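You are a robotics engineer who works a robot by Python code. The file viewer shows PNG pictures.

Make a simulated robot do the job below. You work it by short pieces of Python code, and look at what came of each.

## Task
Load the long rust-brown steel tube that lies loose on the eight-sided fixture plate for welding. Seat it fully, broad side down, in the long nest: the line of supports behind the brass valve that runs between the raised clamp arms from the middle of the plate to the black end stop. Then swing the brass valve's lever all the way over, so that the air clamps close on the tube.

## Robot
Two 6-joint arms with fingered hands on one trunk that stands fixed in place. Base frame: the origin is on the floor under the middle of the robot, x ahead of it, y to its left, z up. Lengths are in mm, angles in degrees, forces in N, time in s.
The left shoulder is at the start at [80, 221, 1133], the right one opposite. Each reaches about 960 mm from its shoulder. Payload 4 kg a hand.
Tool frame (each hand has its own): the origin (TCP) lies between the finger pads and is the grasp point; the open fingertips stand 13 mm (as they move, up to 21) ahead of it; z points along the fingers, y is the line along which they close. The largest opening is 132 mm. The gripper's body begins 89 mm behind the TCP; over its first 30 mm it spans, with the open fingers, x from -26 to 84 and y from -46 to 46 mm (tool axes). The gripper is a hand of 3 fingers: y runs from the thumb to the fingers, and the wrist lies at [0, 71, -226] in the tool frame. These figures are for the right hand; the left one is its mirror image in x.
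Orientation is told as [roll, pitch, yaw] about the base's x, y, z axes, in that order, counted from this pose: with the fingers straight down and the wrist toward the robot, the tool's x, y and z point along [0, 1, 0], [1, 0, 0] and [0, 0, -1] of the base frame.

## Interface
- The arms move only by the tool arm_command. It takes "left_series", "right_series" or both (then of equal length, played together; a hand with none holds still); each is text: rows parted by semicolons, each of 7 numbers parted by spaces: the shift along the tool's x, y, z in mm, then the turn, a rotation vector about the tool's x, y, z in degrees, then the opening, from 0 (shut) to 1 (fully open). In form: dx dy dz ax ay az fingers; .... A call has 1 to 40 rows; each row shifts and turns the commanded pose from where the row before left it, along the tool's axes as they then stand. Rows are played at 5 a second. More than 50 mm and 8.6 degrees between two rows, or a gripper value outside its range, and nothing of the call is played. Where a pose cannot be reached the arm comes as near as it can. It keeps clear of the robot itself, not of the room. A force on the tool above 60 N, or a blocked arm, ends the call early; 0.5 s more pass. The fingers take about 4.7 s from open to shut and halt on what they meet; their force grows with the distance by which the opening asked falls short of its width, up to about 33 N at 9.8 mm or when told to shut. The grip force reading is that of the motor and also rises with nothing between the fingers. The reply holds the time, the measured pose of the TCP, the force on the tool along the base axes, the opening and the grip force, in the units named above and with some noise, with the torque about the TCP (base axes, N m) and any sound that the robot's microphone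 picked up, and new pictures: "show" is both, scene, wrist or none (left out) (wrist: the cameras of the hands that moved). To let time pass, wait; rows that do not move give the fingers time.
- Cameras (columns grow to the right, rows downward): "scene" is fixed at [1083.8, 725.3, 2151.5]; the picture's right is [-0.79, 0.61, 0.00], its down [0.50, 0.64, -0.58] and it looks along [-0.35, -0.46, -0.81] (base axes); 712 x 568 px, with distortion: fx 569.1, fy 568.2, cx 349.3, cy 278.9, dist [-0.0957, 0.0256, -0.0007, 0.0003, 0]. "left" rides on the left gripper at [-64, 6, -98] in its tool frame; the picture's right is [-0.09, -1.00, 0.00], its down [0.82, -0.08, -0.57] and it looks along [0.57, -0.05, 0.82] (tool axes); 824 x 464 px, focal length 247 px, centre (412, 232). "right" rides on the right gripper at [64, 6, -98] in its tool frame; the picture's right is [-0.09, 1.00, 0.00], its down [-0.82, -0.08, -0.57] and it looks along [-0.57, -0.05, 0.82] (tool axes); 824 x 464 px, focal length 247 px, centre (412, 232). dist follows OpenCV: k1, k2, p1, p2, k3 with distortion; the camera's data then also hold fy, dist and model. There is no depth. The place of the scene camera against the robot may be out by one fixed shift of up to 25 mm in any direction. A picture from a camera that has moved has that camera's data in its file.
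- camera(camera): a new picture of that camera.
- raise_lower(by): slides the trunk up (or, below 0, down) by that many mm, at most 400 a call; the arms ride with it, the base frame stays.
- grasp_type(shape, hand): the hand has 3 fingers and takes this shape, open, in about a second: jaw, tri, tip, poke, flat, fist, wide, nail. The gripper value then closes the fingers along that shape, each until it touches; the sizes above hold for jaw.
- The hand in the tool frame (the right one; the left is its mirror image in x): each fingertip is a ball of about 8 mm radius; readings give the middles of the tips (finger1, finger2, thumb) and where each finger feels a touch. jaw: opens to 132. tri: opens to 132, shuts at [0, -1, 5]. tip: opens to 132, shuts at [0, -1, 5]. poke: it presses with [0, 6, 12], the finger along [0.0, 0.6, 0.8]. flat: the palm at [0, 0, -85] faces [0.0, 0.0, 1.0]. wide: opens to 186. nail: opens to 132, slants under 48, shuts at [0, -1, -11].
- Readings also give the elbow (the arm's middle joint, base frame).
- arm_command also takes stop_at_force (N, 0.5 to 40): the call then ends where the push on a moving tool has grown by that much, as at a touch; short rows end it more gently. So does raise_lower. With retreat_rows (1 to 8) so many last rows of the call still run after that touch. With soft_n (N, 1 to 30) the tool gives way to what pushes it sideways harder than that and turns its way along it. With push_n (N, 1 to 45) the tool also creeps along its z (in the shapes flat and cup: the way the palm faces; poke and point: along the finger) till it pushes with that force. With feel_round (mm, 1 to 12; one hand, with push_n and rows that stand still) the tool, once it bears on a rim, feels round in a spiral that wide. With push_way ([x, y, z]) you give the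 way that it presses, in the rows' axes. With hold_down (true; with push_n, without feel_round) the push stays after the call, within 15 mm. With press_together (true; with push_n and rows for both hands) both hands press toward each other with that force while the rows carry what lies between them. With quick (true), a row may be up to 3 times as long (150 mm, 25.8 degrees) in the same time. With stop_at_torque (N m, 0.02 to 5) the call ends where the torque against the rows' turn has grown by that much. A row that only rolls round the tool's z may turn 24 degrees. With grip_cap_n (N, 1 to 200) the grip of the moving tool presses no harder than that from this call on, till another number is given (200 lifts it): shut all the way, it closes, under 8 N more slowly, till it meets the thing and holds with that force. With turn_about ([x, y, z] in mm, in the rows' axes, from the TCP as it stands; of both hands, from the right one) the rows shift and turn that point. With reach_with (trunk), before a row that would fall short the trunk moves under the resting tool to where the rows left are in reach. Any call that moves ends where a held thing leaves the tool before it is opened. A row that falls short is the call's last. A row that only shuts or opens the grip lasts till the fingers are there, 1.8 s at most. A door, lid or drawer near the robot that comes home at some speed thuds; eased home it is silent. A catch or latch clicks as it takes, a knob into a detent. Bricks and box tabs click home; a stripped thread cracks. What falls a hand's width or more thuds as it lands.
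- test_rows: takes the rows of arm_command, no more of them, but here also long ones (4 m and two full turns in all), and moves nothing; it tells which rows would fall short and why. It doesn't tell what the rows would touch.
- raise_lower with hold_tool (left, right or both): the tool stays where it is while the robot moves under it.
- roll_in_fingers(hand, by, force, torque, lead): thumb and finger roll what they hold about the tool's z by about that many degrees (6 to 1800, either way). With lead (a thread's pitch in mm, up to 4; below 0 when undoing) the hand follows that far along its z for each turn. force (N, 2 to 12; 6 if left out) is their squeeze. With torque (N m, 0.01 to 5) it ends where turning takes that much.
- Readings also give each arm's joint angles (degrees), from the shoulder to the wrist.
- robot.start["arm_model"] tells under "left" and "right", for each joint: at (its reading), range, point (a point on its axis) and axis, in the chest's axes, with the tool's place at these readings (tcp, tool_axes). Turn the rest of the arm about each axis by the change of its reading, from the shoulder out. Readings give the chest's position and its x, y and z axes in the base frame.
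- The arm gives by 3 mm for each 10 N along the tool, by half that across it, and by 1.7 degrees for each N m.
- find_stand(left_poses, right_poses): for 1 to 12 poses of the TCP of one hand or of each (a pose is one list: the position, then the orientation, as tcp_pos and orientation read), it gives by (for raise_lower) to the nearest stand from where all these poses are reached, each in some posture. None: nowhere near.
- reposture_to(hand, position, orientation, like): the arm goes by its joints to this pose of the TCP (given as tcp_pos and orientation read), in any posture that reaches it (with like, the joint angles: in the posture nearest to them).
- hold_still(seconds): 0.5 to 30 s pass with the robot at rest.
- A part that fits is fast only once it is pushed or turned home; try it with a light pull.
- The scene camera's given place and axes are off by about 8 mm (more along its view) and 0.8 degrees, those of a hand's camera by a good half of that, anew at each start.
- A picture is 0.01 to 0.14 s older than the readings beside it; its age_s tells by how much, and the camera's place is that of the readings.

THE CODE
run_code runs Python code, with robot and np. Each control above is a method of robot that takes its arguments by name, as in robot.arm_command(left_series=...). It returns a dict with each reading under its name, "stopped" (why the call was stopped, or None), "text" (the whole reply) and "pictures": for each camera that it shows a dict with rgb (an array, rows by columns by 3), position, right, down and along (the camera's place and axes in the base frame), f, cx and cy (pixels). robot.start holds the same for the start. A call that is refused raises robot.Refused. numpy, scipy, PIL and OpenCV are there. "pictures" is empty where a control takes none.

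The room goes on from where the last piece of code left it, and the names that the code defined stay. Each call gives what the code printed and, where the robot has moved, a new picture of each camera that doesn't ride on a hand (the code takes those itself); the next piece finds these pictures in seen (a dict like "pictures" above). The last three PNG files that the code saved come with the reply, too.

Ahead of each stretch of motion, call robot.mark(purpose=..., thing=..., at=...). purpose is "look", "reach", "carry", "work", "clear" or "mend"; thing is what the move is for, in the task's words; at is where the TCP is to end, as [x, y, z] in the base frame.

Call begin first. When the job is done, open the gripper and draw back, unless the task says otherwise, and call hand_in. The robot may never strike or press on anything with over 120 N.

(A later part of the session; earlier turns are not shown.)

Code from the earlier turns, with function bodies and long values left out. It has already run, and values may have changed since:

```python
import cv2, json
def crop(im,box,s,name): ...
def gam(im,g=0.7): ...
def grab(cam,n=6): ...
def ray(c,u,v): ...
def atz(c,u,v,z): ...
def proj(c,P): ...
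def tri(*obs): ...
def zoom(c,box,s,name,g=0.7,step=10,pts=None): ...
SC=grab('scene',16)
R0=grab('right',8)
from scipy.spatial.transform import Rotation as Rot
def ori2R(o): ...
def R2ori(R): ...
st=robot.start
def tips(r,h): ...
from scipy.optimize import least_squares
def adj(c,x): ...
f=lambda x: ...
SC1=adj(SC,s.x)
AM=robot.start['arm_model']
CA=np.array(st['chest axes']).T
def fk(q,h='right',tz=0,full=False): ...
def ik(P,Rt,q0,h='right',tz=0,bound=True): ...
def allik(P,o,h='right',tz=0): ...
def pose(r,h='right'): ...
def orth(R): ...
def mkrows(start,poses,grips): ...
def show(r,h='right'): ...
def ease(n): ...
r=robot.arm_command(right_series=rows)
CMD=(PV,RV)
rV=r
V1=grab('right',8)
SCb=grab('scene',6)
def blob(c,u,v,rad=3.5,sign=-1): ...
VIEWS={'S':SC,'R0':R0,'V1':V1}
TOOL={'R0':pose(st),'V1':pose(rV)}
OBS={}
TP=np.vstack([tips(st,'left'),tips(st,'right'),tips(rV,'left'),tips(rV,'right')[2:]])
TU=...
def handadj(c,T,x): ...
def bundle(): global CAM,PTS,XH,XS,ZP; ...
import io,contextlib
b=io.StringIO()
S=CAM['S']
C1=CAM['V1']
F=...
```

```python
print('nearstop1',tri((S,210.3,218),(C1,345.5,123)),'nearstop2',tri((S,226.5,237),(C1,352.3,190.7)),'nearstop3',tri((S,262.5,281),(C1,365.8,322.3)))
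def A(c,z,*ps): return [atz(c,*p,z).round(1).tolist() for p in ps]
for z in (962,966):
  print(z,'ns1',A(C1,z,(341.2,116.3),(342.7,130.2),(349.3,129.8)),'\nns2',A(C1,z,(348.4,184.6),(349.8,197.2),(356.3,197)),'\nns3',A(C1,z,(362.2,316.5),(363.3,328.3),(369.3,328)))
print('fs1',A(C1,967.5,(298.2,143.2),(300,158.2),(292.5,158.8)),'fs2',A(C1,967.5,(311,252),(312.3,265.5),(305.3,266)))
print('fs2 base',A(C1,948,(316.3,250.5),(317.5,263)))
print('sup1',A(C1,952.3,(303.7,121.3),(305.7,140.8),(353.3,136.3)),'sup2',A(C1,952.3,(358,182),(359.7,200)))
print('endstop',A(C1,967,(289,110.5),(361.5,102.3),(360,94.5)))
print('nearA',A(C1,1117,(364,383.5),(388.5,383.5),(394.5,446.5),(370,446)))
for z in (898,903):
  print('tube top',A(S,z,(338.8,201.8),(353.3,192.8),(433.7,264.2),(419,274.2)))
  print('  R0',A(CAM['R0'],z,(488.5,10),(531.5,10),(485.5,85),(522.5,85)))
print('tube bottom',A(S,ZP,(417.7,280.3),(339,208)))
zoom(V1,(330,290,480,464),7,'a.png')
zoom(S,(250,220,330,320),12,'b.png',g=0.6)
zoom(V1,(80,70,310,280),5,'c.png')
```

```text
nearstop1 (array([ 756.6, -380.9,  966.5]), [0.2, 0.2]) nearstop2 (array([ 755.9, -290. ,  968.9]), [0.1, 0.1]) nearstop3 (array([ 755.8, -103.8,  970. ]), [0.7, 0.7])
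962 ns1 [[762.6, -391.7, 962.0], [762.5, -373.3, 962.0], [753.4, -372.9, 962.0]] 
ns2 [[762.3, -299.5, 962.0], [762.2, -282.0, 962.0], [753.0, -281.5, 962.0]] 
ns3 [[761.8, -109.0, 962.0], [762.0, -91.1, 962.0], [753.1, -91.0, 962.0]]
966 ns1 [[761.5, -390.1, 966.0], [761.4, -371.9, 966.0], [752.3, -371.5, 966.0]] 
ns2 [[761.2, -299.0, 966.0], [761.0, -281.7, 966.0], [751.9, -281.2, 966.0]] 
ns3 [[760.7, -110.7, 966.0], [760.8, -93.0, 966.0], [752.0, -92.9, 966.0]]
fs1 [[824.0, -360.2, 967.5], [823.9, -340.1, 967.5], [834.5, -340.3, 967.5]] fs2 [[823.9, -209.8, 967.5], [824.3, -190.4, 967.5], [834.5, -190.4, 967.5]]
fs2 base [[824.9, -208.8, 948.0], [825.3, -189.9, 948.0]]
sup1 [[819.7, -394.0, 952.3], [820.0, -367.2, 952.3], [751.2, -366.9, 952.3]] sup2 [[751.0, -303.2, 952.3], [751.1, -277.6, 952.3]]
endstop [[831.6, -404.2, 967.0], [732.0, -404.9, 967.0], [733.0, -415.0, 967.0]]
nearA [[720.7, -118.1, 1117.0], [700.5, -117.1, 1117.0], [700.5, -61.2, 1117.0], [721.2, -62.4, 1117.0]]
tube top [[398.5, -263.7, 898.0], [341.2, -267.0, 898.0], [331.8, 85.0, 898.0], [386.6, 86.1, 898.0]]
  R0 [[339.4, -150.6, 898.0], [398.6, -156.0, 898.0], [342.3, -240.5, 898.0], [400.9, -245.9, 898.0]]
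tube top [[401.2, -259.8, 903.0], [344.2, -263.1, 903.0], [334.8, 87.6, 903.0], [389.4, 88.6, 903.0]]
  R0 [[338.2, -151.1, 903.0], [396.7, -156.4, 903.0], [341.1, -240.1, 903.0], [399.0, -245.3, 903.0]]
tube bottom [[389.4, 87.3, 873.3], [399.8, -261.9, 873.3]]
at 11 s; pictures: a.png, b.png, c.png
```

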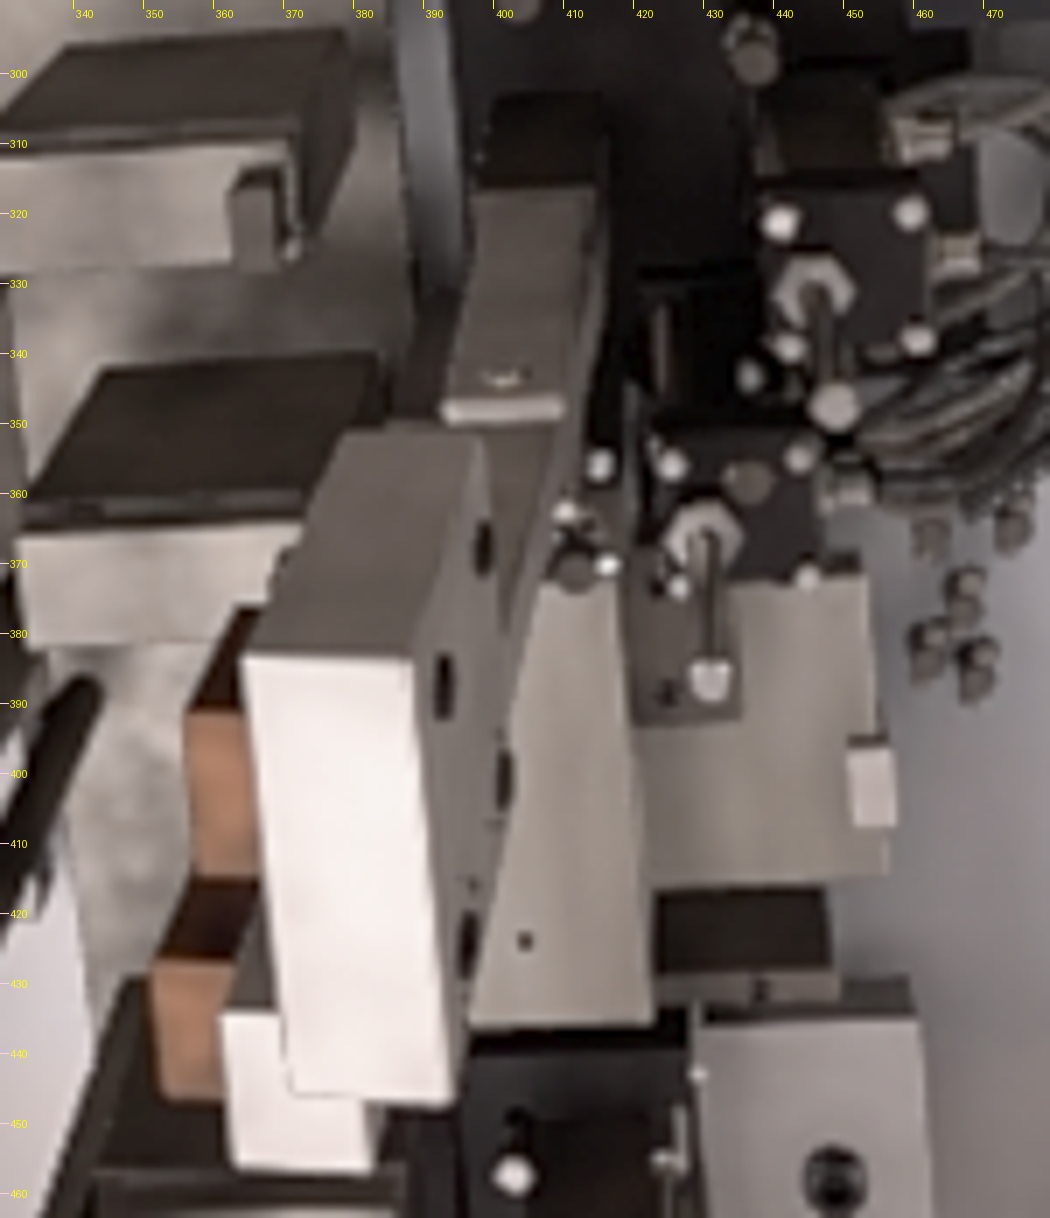

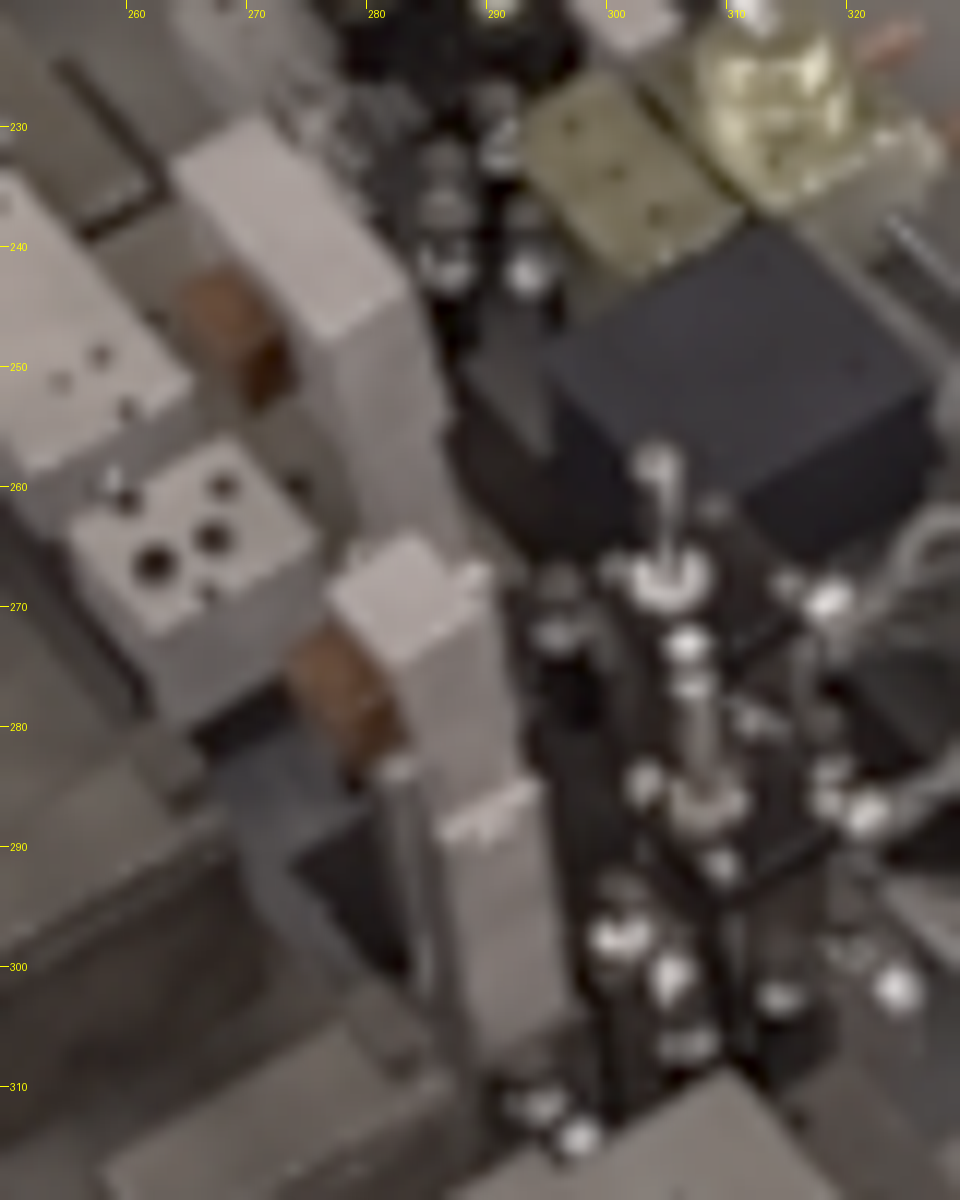

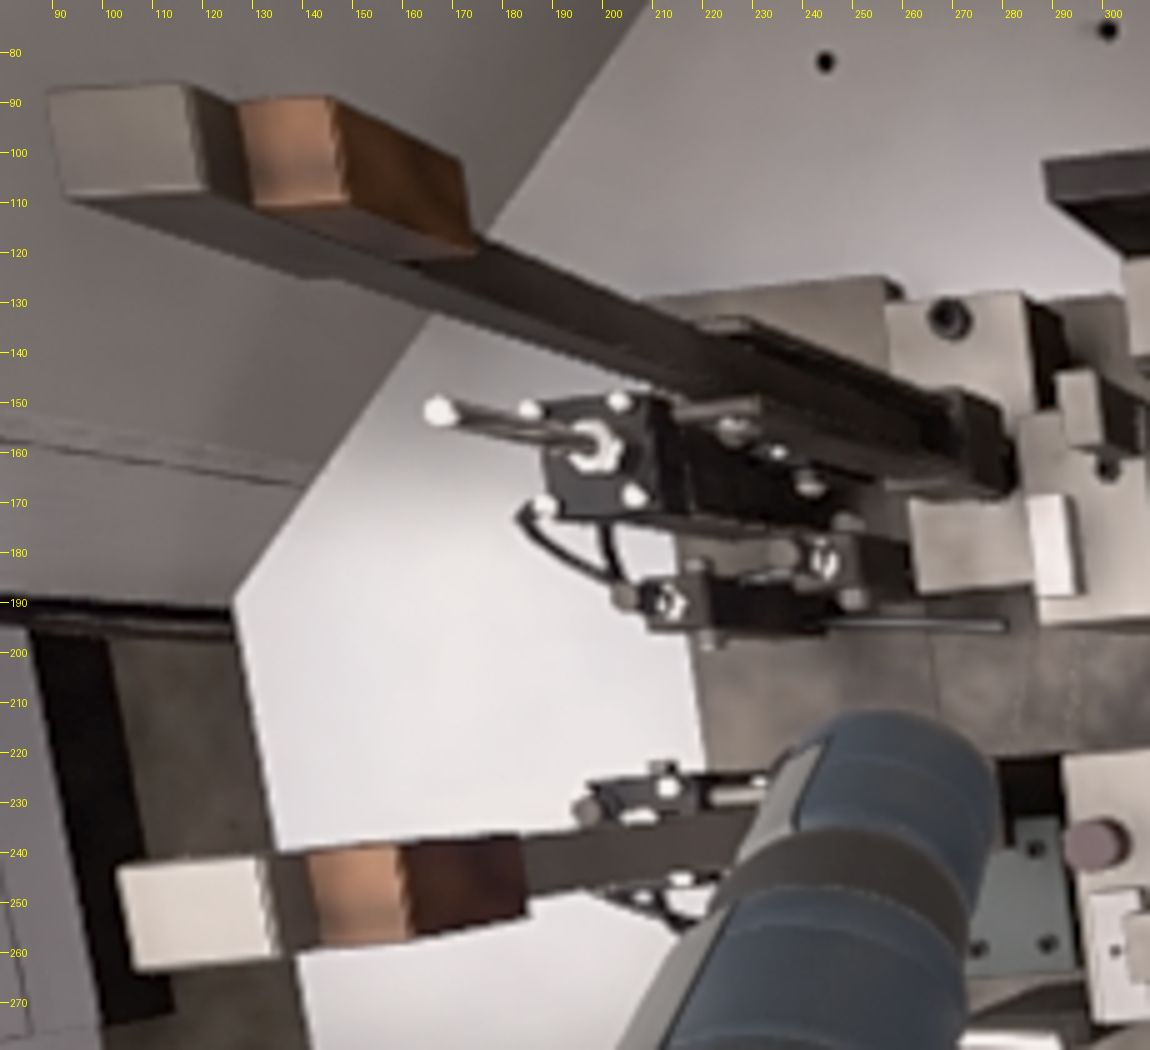

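```python
def axes(q,h='right',tz=0):
    m=AM[h]; Rr=np.eye(3); out=[]
    for i in range(7):
        a=np.array(m['axis'][i]); out.append(CA@Rr@a)
        if np.linalg.norm(a)<.5: continue
        Rr=Rr@cv2.Rodrigues(a/np.linalg.norm(a)*np.radians(q[i]-m['at'][i]))[0]
    return np.array(out)
def ring(c,a,rad,n=16):
    u=np.cross(a,[0.3,0.2,1]);u/=np.linalg.norm(u);v=np.cross(a,u); return [c+rad*(u*np.cos(t)+v*np.sin(t)) for t in np.linspace(0,2*np.pi,n,endpoint=False)]
def wr(r_):
    q=r_['right_joint angles'];P,Rt=pose(r_);W=P+Rt@[0,71,-226];ax=axes(q)
    return [W+ax[5]*d for d in range(-80,81,20)]+ring(W+ax[5]*60,ax[5],35)+ring(W-ax[5]*60,ax[5],35),ax
p_,ax=wr(rV);print(ax.round(2))
Sb=dict(S);Sb['rgb']=SCb['rgb'];zoom(Sb,(210,70,410,200),7,'a.png',pts=p_)
p_,ax=wr(st);print(ax.round(2));zoom(S,(320,0,440,100),8,'b.png',pts=p_)
for roll in (14,16,18):
  for tz_ in (250,300):
    for P in ([792,-229,982],[792,-229,1050],[792,-320,1050],[600,-320,1050]):
        q,e=ik(np.array(P,float),ori2R([roll,0,180]),[-5,43,0,57,163,61,2],tz=tz_,bound=False); print(roll,tz_,P,q.round(1),round(e,1),fk(q,tz=tz_,full=True)[2][[3,5]].round(0).tolist(),axes(q)[5].round(2))
```

```text
[[ 0.   -0.   -1.  ]
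 [ 0.16 -0.99  0.  ]
 [ 0.    0.    0.  ]
 [ 0.16 -0.99  0.  ]
 [ 0.58  0.09  0.81]
 [ 0.26  0.92 -0.29]
 [ 0.64 -0.38 -0.66]]
[[ 0.   -0.   -1.  ]
 [-0.17 -0.99  0.  ]
 [ 0.    0.    0.  ]
 [-0.17 -0.99  0.  ]
 [-0.55  0.09  0.83]
 [-0.07 -1.    0.06]
 [-0.64 -0.   -0.77]]
14 250 [792, -229, 982] [ -4.2  47.4   0.   56.1 165.1  64.    0.8] 0.0 [[381.0, -199.0, 1158.0], [721.0, -174.0, 1201.0]] [-0.01  0.97 -0.25]
14 250 [792, -229, 1050] [ -4.2  50.2   0.   62.2 166.   72.7  -1.6] 0.0 [[392.0, -199.0, 1173.0], [721.0, -174.0, 1269.0]] [ 0.02  0.97 -0.22]
14 250 [792, -320, 1050] [  3.9  50.2   0.   62.3 171.5  71.3  -9.3] 0.0 [[392.0, -243.0, 1173.0], [721.0, -265.0, 1269.0]] [ 0.12  0.98 -0.14]
14 250 [600, -320, 1050] [  5.6  23.2   0.  111.7 173.   93.3 -13.8] 0.0 [[261.0, -239.0, 1054.0], [529.0, -265.0, 1269.0]] [ 0.18  0.98 -0.09]
14 300 [792, -229, 982] [ -4.2  46.7   0.   49.  163.9  56.6   3.2] 0.0 [[378.0, -200.0, 1205.0], [721.0, -174.0, 1201.0]] [-0.04  0.96 -0.28]
14 300 [792, -229, 1050] [ -4.2  47.9   0.   58.  165.4  66.5   0.1] 0.0 [[383.0, -199.0, 1211.0], [721.0, -174.0, 1269.0]] [-0.    0.97 -0.24]
14 300 [792, -320, 1050] [  3.9  47.9   0.   58.1 171.1  64.9  -8.3] 0.0 [[383.0, -242.0, 1211.0], [721.0, -265.0, 1269.0]] [ 0.11  0.98 -0.15]
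14 300 [600, -320, 1050] [  5.6  18.8   0.  108.6 173.   85.9 -12.9] 0.0 [[236.0, -237.0, 1091.0], [529.0, -265.0, 1269.0]] [ 0.17  0.98 -0.1 ]
16 250 [792, -229, 982] [ -4.9  47.4   0.   55.6 162.8  63.9   1.1] 0.0 [[381.0, -196.0, 1159.0], [721.0, -167.0, 1199.0]] [-0.01  0.96 -0.29]
16 250 [792, -229, 1050] [ -4.9  50.2   0.   61.8 163.9  72.5  -1.7] 0.0 [[391.0, -195.0, 1173.0], [721.0, -167.0, 1267.0]] [ 0.02  0.97 -0.26]
16 250 [792, -320, 1050] [  3.2  50.    0.   62.3 169.4  71.   -9.4] 0.0 [[391.0, -239.0, 1172.0], [721.0, -258.0, 1267.0]] [ 0.13  0.98 -0.17]
16 250 [600, -320, 1050] [  4.6  22.9   0.  111.7 170.9  92.8 -14.4] 0.0 [[260.0, -236.0, 1054.0], [529.0, -258.0, 1267.0]] [ 0.19  0.98 -0.11]
16 300 [792, -229, 982] [ -4.9  46.9   0.   48.3 161.5  56.4   3.9] 0.0 [[378.0, -196.0, 1206.0], [721.0, -167.0, 1199.0]] [-0.05  0.95 -0.32]
16 300 [792, -229, 1050] [ -4.9  48.    0.   57.6 163.2  66.3   0.3] 0.0 [[383.0, -196.0, 1212.0], [721.0, -167.0, 1267.0]] [-0.    0.96 -0.28]
16 300 [792, -320, 1050] [  3.2  47.7   0.   58.1 168.9  64.6  -8.1] 0.0 [[382.0, -239.0, 1210.0], [721.0, -258.0, 1267.0]] [ 0.11  0.98 -0.19]
16 300 [600, -320, 1050] [  4.6  18.5   0.  108.6 170.9  85.4 -13.2] 0.0 [[235.0, -234.0, 1091.0], [529.0, -258.0, 1267.0]] [ 0.18  0.98 -0.13]
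18 250 [792, -229, 982] [ -5.5  47.5   0.   55.  160.6  63.7   1.4] 0.0 [[381.0, -192.0, 1159.0], [721.0, -159.0, 1197.0]] [-0.02  0.95 -0.32]
18 250 [792, -229, 1050] [ -5.5  50.2   0.   61.4 161.8  72.3  -1.7] 0.0 [[391.0, -191.0, 1174.0], [721.0, -159.0, 1265.0]] [ 0.02  0.96 -0.29]
18 250 [792, -320, 1050] [  2.6  49.8   0.   62.3 167.3  70.7  -9.5] 0.0 [[390.0, -235.0, 1171.0], [721.0, -250.0, 1265.0]] [ 0.13  0.97 -0.2 ]
18 250 [600, -320, 1050] [  3.7  22.6   0.  111.7 168.8  92.3 -15.1] 0.0 [[259.0, -233.0, 1053.0], [529.0, -250.0, 1265.0]] [ 0.2   0.97 -0.14]
18 300 [792, -229, 982] [ -5.5  47.1   0.   47.6 159.   56.2   4.6] 0.0 [[379.0, -193.0, 1207.0], [721.0, -159.0, 1197.0]] [-0.06  0.93 -0.36]
18 300 [792, -229, 1050] [ -5.5  48.1   0.   57.1 161.   66.1   0.5] 0.0 [[383.0, -192.0, 1212.0], [721.0, -159.0, 1265.0]] [-0.01  0.95 -0.31]
18 300 [792, -320, 1050] [  2.6  47.6   0.   58.  166.7  64.3  -7.9] 0.0 [[382.0, -235.0, 1209.0], [721.0, -250.0, 1265.0]] [ 0.11  0.97 -0.22]
18 300 [600, -320, 1050] [  3.7  18.3   0.  108.5 168.7  84.9 -13.6] 0.0 [[233.0, -231.0, 1090.0], [529.0, -250.0, 1265.0]] [ 0.18  0.97 -0.16]
at 11 s; pictures: a.png, b.png
```

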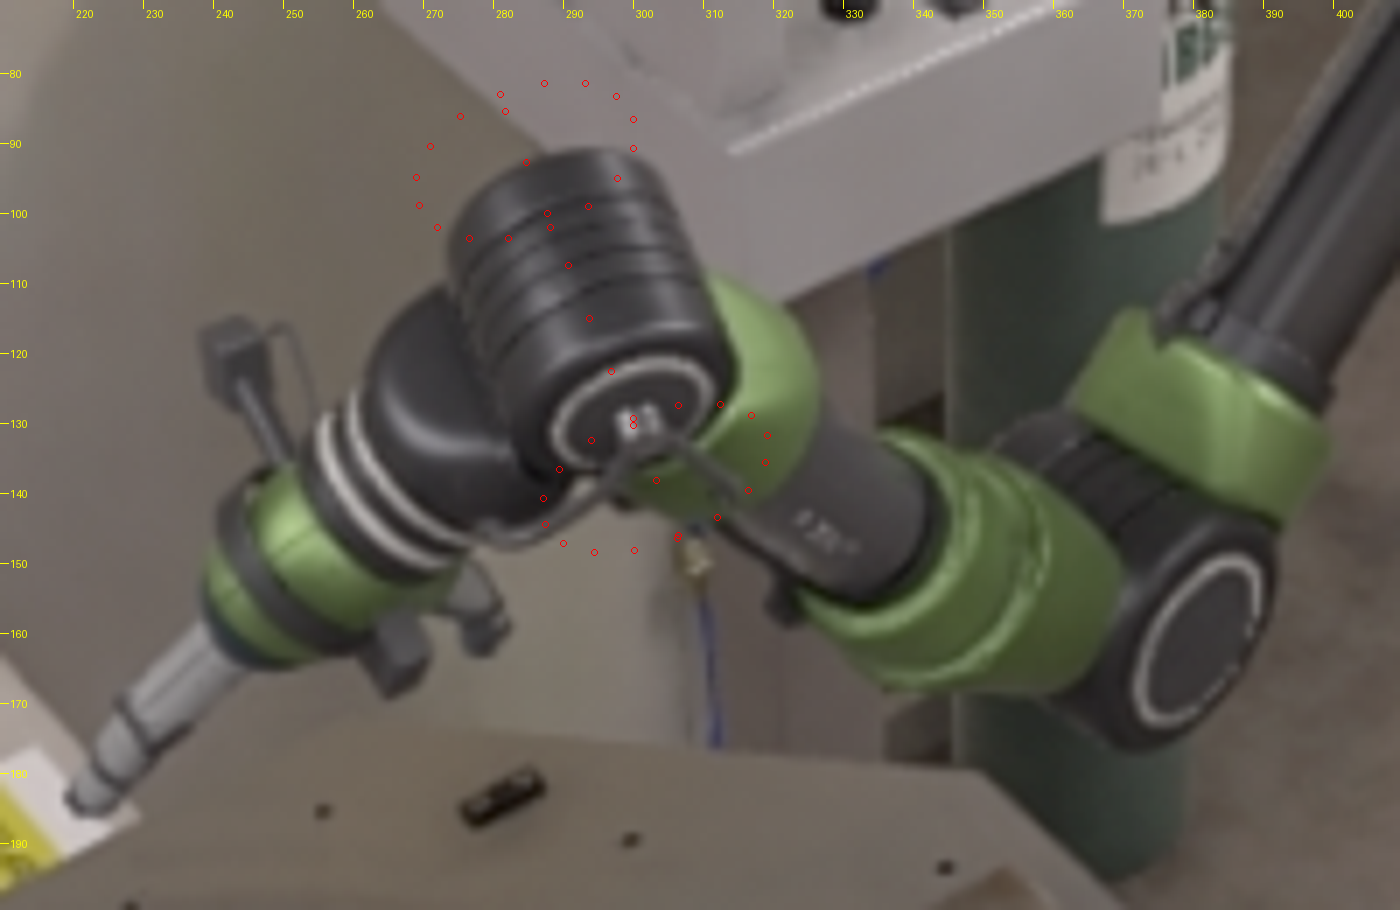

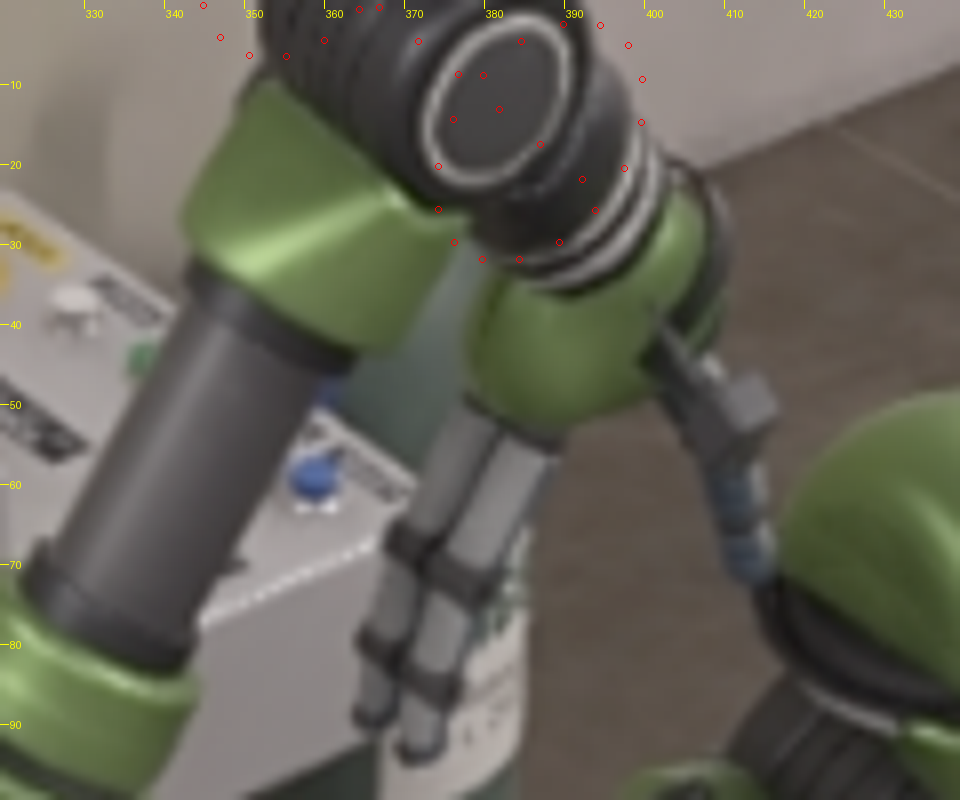

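```python
from scipy.spatial.transform import Slerp
from scipy.interpolate import CubicSpline, PchipInterpolator
def path(start,wps,n,lin=False):
    Ps=np.array([start[0]]+[np.array(w[0],float) for w in wps]); Rs=Rot.from_matrix([orth(start[1])]+[ori2R(w[1]) if np.ndim(w[1])==1 else w[1] for w in wps])
    d=np.linalg.norm(np.diff(Ps,axis=0),axis=1)+2*np.degrees((Rs[:-1].inv()*Rs[1:]).magnitude())+1e-6
    s=np.r_[0,np.cumsum(d)]/d.sum(); s[-1]=1; cs=PchipInterpolator(s,Ps); sl=Slerp(s,Rs)
    ts=np.linspace(0,1,n+1)[1:] if lin else np.clip(ease(n),0,1)
    return [(cs(t),sl(t).as_matrix()) for t in ts]
def chk(ps,q,tz=249):
    for p,R_ in ps:
        q,e=ik(p,R_,q,tz=tz,bound=False); print(p.round(0),R2ori(R_).round(0),q.round(0),round(e,1))
def go(ps,g,**kw):
    global CMD,r
    r=robot.arm_command(right_series=mkrows(CMD,ps,g),**kw)
    CMD=(ps[-1][0],orth(ps[-1][1])) if r['stopped'] is None else pose(r)
    show(r); return r
ps=path(CMD,[([520,-195,1135],[26,0,180]),([385,-115,1030],[22,0,181])],15)
chk(ps[::2],r['right_joint angles'])
t=robot.test_rows(right_series=mkrows(CMD,ps,0.7)); print(t['text'])
if 'every row is in reach' in t['text']:
    robot.mark(purpose='reach',thing='long rust-brown steel tube',at=[366,-84,903])
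    go(ps,list(np.linspace(1,0.7,16)[1:])); r2=r
    V2=grab('right',8); zoom(V2,(0,0,824,464),2,'a.png',step=50,g=0.8)
```

```text
[ 652. -246. 1191.] [ 30.   0. 180.] [-10.  42.   0. 102. 150. 102. -19.] 0.0
[ 615. -234. 1179.] [ 29.   0. 180.] [-12.  37.   0. 110. 149. 106. -19.] 0.0
[ 570. -217. 1160.] [ 27.   0. 180.] [-15.  32.   0. 118. 148. 109. -18.] 0.0
[ 523. -196. 1137.] [ 26.   0. 180.] [-18.  25.   0. 126. 146. 111. -15.] 0.0
[ 478. -174. 1109.] [  25.   -0. -180.] [-24.  18.   0. 132. 144. 111. -11.] 0.0
[ 438. -151. 1079.] [  24.   -0. -179.] [-29.  11.   0. 136. 142. 111.  -6.] 0.0
[ 406. -130. 1051.] [  23.   -0. -179.] [-35.   5.   0. 137. 140. 109.   1.] 0.0
[ 385. -115. 1030.] [  22.    0. -179.] [-39.   1.   0. 137. 139. 108.   6.] 0.0
every row is in reach
right fingertips at the last pose, as now bent (base frame): [[312.0, -129.0, 1031.0], [312.0, -106.0, 1022.0], [461.0, -115.0, 1028.0]]
stopped None t 15.0
   right_tcp_pos [384.8, -116.2, 1031.3]
   right_orientation [22.0, 0.1, -179.2]
   right_ft_force [-0.8, -1.0, 0.3]
   right_moment [-0.01, -0.01, 0.02]
   right_finger_gap 91.9
   right_grasp_force 0.0
   right_shape jaw
   right_fingertips [[11.6, 53.8, 4.8], [-12.7, 54.3, 5.1], [0.0, -54.4, 4.2]]
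   right_joint angles [-39.1, 0.7, 0.0, 138.1, 138.8, 108.3, 5.9]
   right_elbow [113.1, -193.8, 1008.7]
   right joints allow a turn about the tool's z of [30.0, -30.0]
   chest position [1.7, 2.1, 1382.6]
at 15 s; pictures: scene, a.png
```

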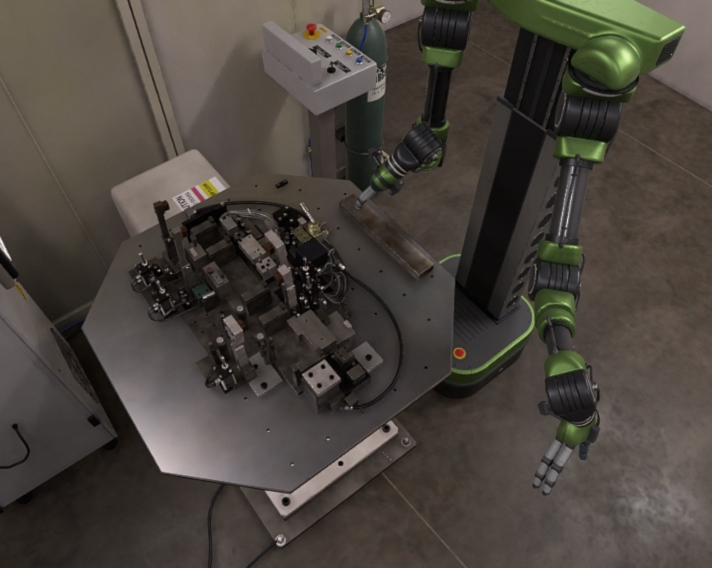

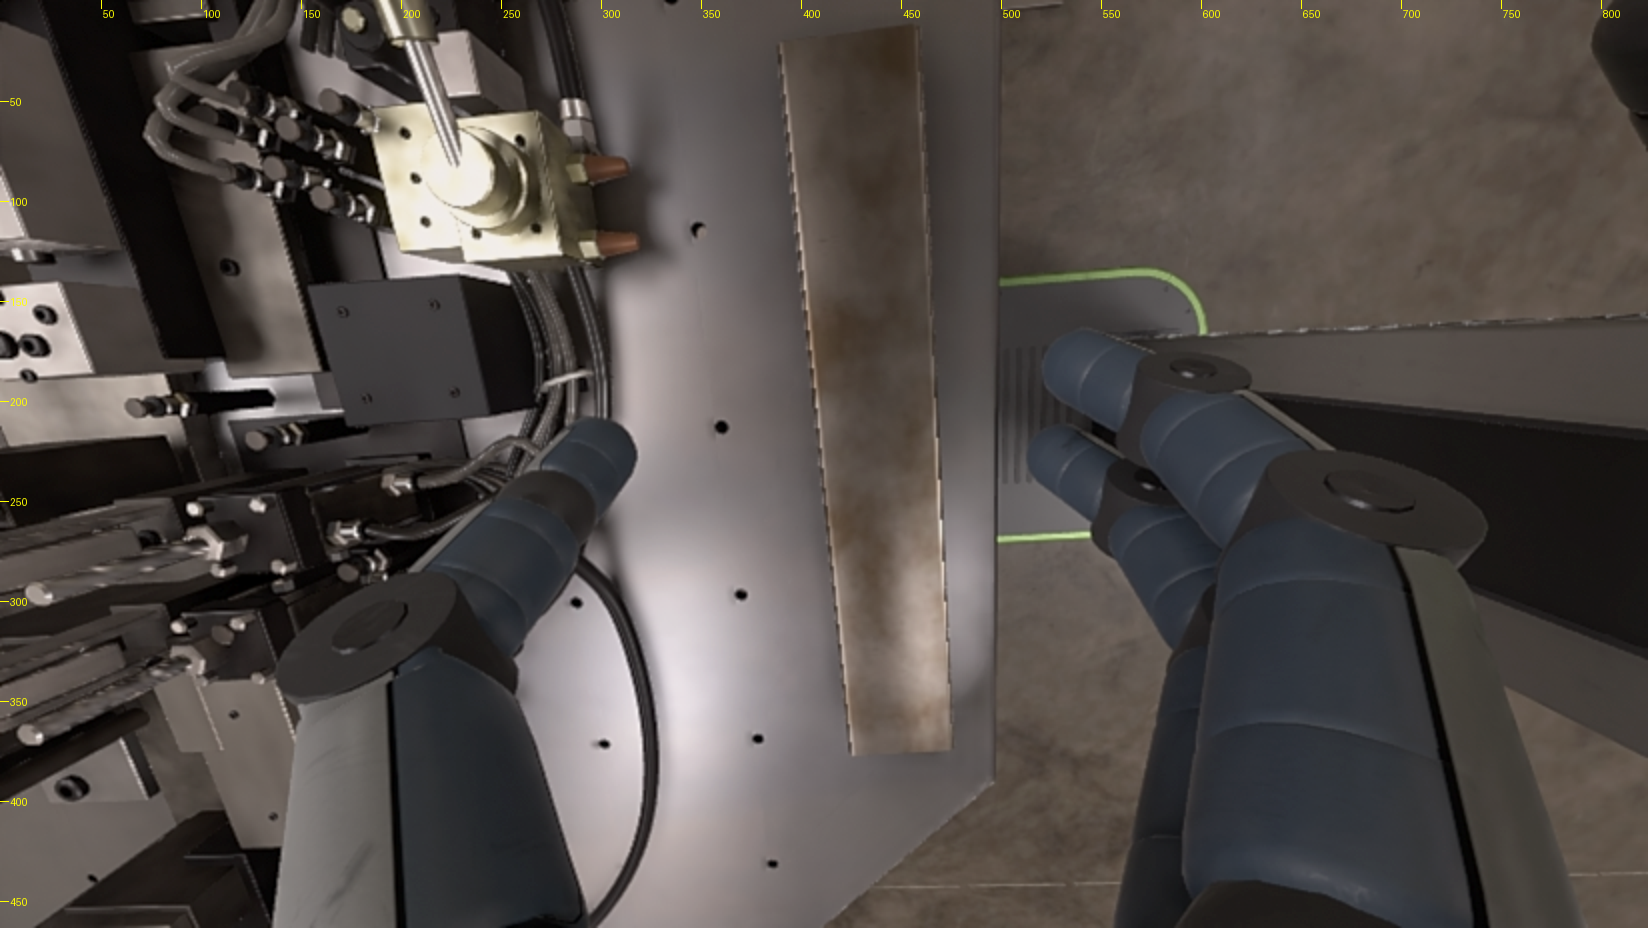

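```python
VIEWS['V2']=V2;TOOL['V2']=pose(r2)
for n,p,rad in [('h1',(360.3,213),4.5),('h2',(370,297),4.5),('h3',(378.5,369),4),('h7',(301.7,371.5),4),('brass1',(207.5,88.5),4),('brass2',(212.5,110.3),4),('brass3',(202,66),4),('g1',(114.5,133),6),('b2',(17,172),8),('b3',(22.5,157),7)]:
    OBS[n]['V2']=blob(V2,*p,rad)
OBS['h9']={'V2':blob(V2,385.7,431,4),'V1':blob(V1,556.5,447.5,3),'S':blob(SC,428.5,319.5,2.5)}; OBS['h9'].pop('V1')
OBS['h10']={'V2':blob(V2,288,301,4),'V1':blob(V1,496,347,3),'S':blob(SC,352,288.5,2.5)}
bundle()
zoom(V2,(370,0,480,50),10,'a.png');zoom(V2,(400,340,500,395),10,'b.png');zoom(V2,(150,0,330,150),7,'c.png',g=1.2)
```

```text
scene [ -2.61 -16.95  -8.57  -0.61  -0.21   0.47] hand [-4.97 -1.42  4.97 -0.15  0.26 -0.08] sd [0.8  0.7  1.52 0.08 0.12 0.08 1.3 ] zp 874.2 rms 0.42
h0 [ 449.9 -300.2  874.2] [0.8 0.9 1.4] {'V1': 0.2, 'S': 0.4}
h1 [ 450.2 -100.   874.1] [0.6 0.7 1.3] {'V1': 0.0, 'S': 0.1, 'V2': 0.0}
h2 [450.1   0.1 874.2] [0.6 0.7 1.3] {'V1': 0.0, 'S': 0.1, 'V2': 0.0}
h3 [450.  100.3 874.2] [0.6 0.7 1.3] {'V1': 0.1, 'S': 0.2, 'V2': 0.1}
h4 [ 450.7 -400.1  874.2] [0.8 0.9 1.4] {'V1': 0.1, 'S': 0.1}
h5 [ 550.6 -499.9  874.2] [0.8 1.  1.4] {'V1': 0.0, 'S': 0.1}
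h7 [550.3 100.4 874.4] [0.6 0.7 1.3] {'V1': 0.1, 'S': 0.2, 'V2': 0.2}
hg [ 451.2 -200.3  873.9] [0.6 0.8 1.3] {'S': 0.4, 'R0': 0.3, 'V1': 0.7}
brass1 [ 564.1 -222.6  907.2] [0.6 0.7 1.4] {'S': 0.1, 'R0': 0.2, 'V1': 0.0, 'V2': 0.1}
brass2 [ 564.1 -205.   907.3] [0.6 0.7 1.4] {'S': 0.2, 'R0': 0.1, 'V1': 0.1, 'V2': 0.1}
brass3 [ 564.2 -240.3  907.4] [0.6 0.7 1.4] {'S': 0.3, 'R0': 0.0, 'V1': 0.0, 'V2': 0.1}
w1 [ 703.8 -218.   947.8] [0.7 0.8 1.5] {'S': 0.1, 'R0': 0.1, 'V1': 0.1}
w2 [ 715.  -217.4  947.6] [0.7 0.8 1.5] {'S': 0.2, 'R0': 0.2, 'V1': 0.1}
g1 [ 673.  -195.6  898.4] [0.7 0.8 1.5] {'R0': 0.2, 'V1': 0.2, 'V2': 0.1}
b1 [ 724.7 -162.2  944.3] [0.7 0.9 1.7] {'S': 0.0, 'V1': 0.0}
b2 [ 710.3 -160.7  944. ] [0.6 0.8 1.4] {'S': 0.1, 'V1': 0.1, 'V2': 0.1}
b3 [ 700.8 -172.1  943.8] [0.6 0.8 1.4] {'S': 0.1, 'V1': 0.1, 'V2': 0.0}
post [847.8 -64.  978.1] [0.7 0.9 1.5] {'S': 0.1, 'V1': 0.1}
k1 [ 545.9 -323.7  922.1] [0.9 1.  2.3] {'S': 0.1, 'V1': 0.0}
k2 [ 562.4 -273.7  921.1] [0.8 0.9 2.1] {'S': 0.2, 'V1': 0.1}
k3 [ 585.3 -299.   921.5] [0.8 0.9 2.1] {'S': 0.0, 'V1': 0.0}
h9 [450.  200.  874.2] [0.7 0.8 1.3] {'V2': 0.1, 'S': 0.2}
h10 [550.3   0.2 874.4] [0.6 0.7 1.3] {'V2': 0.1, 'V1': 0.1, 'S': 0.2}
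at 15 s; pictures: a.png, b.png, c.png
```

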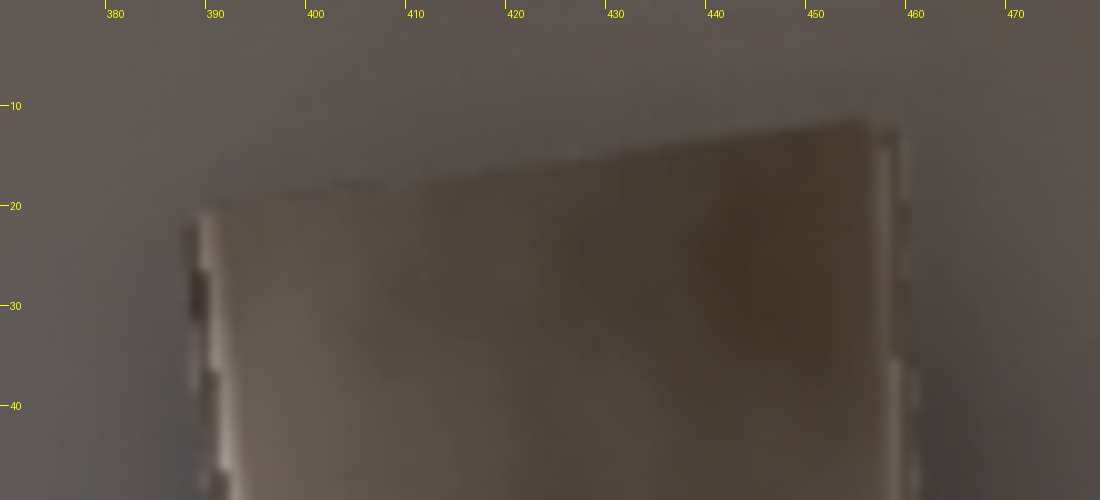

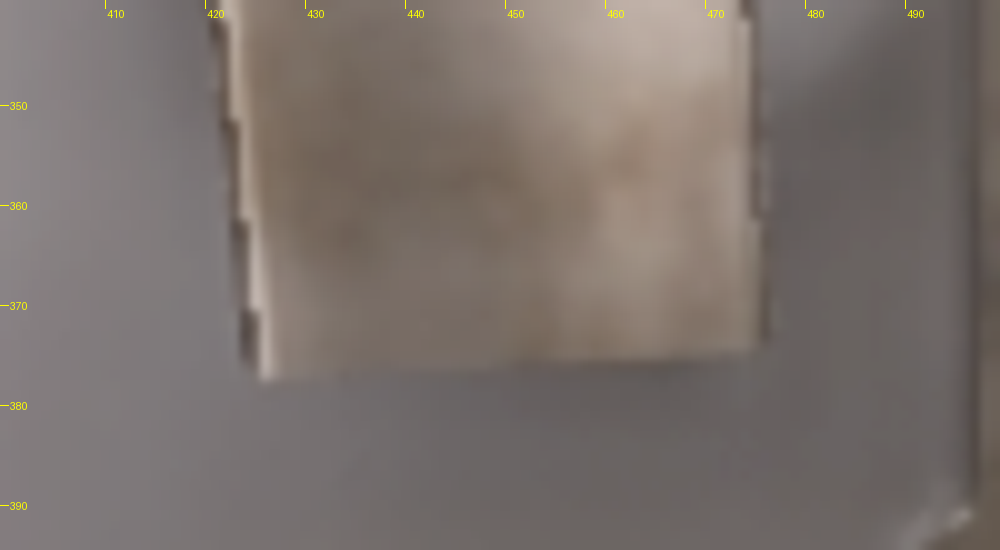

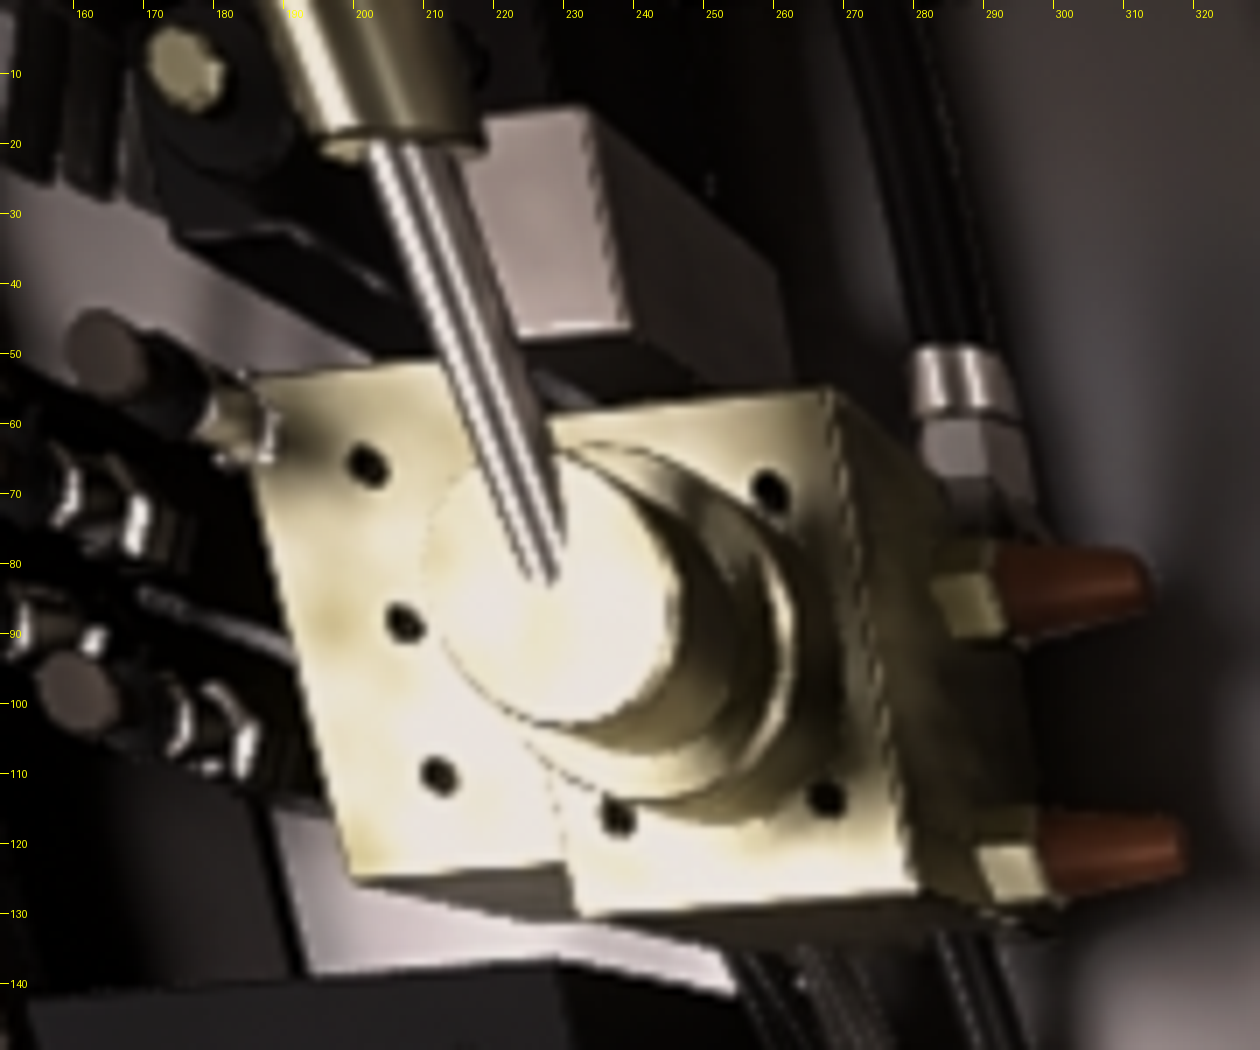

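```python
S=CAM['S'];C1=CAM['V1'];C2=CAM['V2']
print(tri((S,419.2,274.2),(C2,425.3,377.5)),tri((S,433.3,264.2),(C2,475,374.6)),tri((S,353.3,192.8),(C2,457,11.2)),tri((S,338.9,201.6),(C2,389.7,20.5)))
E=np.array(A(C2,900.5,(387.8,22),(460,12.6),(476.6,373.8),(423.5,376.3)));print(E)
print('w',np.linalg.norm(E[0]-E[1]),np.linalg.norm(E[2]-E[3]));a_=(E[0]+E[1])/2;b_=(E[2]+E[3])/2;print((a_+b_)/2,np.linalg.norm(b_-a_),np.degrees(np.arctan2(-(b_-a_)[0],(b_-a_)[1])))
print('hub',tri((C2,228.3,83),(C1,520,230.3)),'grip start',tri((C2,207,20.7),(C1,521.3,207.5)),'tip',tri((S,301.3,203),(C1,524.3,184.3)))
print('body',tri((C2,280.5,126.7),(C1,528.6,246.6)),tri((C2,268.5,55),(C1,527.3,211)),'black box',tri((C2,240,108+29),(C1,502,251.5)),tri((C2,217,151.5),(C1,493.2,260)),tri((C2,227,195),(C1,494.6,283.6)),'whitecube',tri((C2,240,46.3),(C1,510,206.3)))
print('knob',tri((C2,164,50),(C1,476,210)))
for n,(a,b_) in F.items(): print(n,tri((S,*a),(C1,*b_)))
print('ns',A(C1,968.5,(341.2,116.3),(342.7,130.2),(348.4,184.6),(349.8,197.2),(362.2,316.5),(363.3,328.3)))
print('fs',A(C1,968.5,(298.2,143.2),(300,158.2),(311,252),(312.3,265.5)));print('endstop',A(C1,968,(289,110.5),(361.5,102.3)))
```

```text
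(array([389.6,  88.7, 902.9]), [0.7, 0.7]) (array([334.7,  86.5, 902.3]), [0.5, 0.5]) (array([ 344.3, -263.4,  903.1]), [0.2, 0.2]) (array([ 399.6, -262.3,  901.4]), [0.5, 0.5])
[[ 401.6 -262.4  900.5]
 [ 341.5 -263.8  900.5]
 [ 332.    87.5  900.5]
 [ 392.3   88.7  900.5]]
w 60.116303944936625 60.311939116562996
[366.85 -87.5  900.5 ] 351.32577474475175 1.5331770282582333
hub (array([ 522.4, -213.8,  938.3]), [0.3, 0.3]) grip start (array([ 522. , -248.2,  947.6]), [0.8, 0.8]) tip (array([ 519.8, -279. ,  957.7]), [1.0, 1.0])
body (array([ 501. , -185. ,  914.4]), [0.3, 0.3]) (array([ 500.6, -240.6,  914. ]), [0.1, 0.1]) black box (array([ 541.4, -179.8,  911. ]), [0.5, 0.5]) (array([ 558.5, -168.4,  919.6]), [0.1, 0.1]) (array([ 558.4, -130.5,  919.8]), [0.1, 0.1]) whitecube (array([ 525.3, -250.3,  910.6]), [0.2, 0.2])
knob (array([ 581. , -248.3,  921.5]), [0.6, 0.6])
sup3 far +y (array([820.5, -88.7, 955. ]), [0.3, 0.3])
sup3 far -y (array([ 820. , -114.4,  953.7]), [0.4, 0.4])
sup4 far +y (array([820.4,  -2.8, 954. ]), [0.4, 0.4])
sup4 far -y (array([820.2, -28.4, 952.9]), [0.1, 0.1])
sup2 far +y (array([ 820.7, -277.1,  953.3]), [0.4, 0.4])
sup2 far -y (array([ 820. , -303.9,  952.3]), [0.0, 0.0])
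stop far -y (array([ 831.4, -414.5,  967.9]), [1.4, 1.4])
grayblk near -y (array([ 821.1, -255.5,  949.3]), [0.5, 0.5])
grayblk far -y (array([ 856.2, -255.7,  949.8]), [0.3, 0.3])
grayblk near +y (array([ 820.9, -175.8,  948.8]), [0.4, 0.4])
white near.. (array([ 733.1, -199.4,  946.2]), [0.5, 0.5])
white -y (array([ 733.5, -280. ,  943.1]), [1.0, 1.0])
wcyl (array([ 735.5, -321.4,  957.3]), [1.2, 1.2])
pink (array([ 845.2, -228.7,  959.6]), [0.4, 0.4])
farstop2 (array([ 831.1, -195.9,  957.9]), [4.4, 4.4])
farstop1 (array([ 829.5, -350. ,  968.6]), [0.1, 0.1])
blkA far+y (array([ 860.3, -294. ,  944.1]), [1.4, 1.4])
nearA top (array([ 719.7,  -61.6, 1118.6]), [1.9, 1.9])
nearA top-y (array([ 721.1, -117.4, 1118. ]), [0.0, 0.0])
farA top (array([ 884.5, -354.6, 1131.5]), [0.4, 0.4])
farB top (array([ 886.6, -242. , 1137.3]), [0.4, 0.4])
lever tip (array([ 519.8, -279. ,  957.7]), [1.0, 1.0])
lever root (array([ 523.8, -212.4,  937.4]), [0.6, 0.6])
ns [[761.4, -389.2, 968.5], [761.3, -371.1, 968.5], [761.1, -298.4, 968.5], [761.0, -281.2, 968.5], [760.7, -110.8, 968.5], [760.8, -93.2, 968.5]]
fs [[824.4, -359.9, 968.5], [824.4, -339.8, 968.5], [824.4, -209.4, 968.5], [824.8, -189.9, 968.5]]
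endstop [[832.1, -404.0, 968.0], [732.4, -404.6, 968.0]]
at 15 s; pictures: none, as the robot has not moved
```

```python
OG=[18,0,181.5]; PG=np.array([366.9,-86,896.])
robot.mark(purpose='reach',thing='long rust-brown steel tube',at=PG.tolist())
CMD=pose(r)
ps=path(CMD,[(PG+[0,0,42],OG),(PG,OG)],11)
t=robot.test_rows(right_series=mkrows(CMD,ps,0.7)); print(t['text'])
assert 'every row is in reach' in t['text']
go(ps,list(np.linspace(.7,0.6,12)[1:])); r3=r
V3=grab('right',6); C3=handadj(V3,pose(r),XH)
ed=[E[0]+(E[3]-E[0])*t for t in np.linspace(.3,1,12)]+[E[1]+(E[2]-E[1])*t for t in np.linspace(.3,1,12)]
zoom(C3,(0,0,824,464),2,'a.png',step=50,g=0.8,pts=np.vstack([ed,tips(r,'right')])); print(tips(r,'right'))
```

```text
every row is in reach
right fingertips at the last pose, as now bent (base frame): [[314.0, -98.0, 895.0], [314.0, -76.0, 888.0], [423.0, -84.0, 892.0]]
stopped None t 17.7
   right_tcp_pos [369.6, -83.4, 894.5]
   right_orientation [17.8, -0.1, -178.3]
   right_ft_force [0.3, -1.1, -1.0]
   right_moment [-0.01, 0.0, 0.01]
   right_finger_gap 78.6
   right_grasp_force 0.0
   right_shape jaw
   right_fingertips [[12.5, 47.0, 5.0], [-12.0, 47.0, 5.3], [-0.3, -48.0, 3.6]]
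   right_joint angles [-43.5, -10.9, 0.0, 124.6, 142.9, 89.8, 27.3]
   right_elbow [55.8, -242.6, 1007.7]
   right joints allow a turn about the tool's z of [50.0, -30.0]
   chest position [1.5, 2.0, 1382.6]
[[323.01753964 -98.21854281 893.64257621]
 [322.3146665  -74.99371071 885.86741427]
 [417.59683441 -82.7907103  890.89685519]]
at 18 s; pictures: scene, a.png
```

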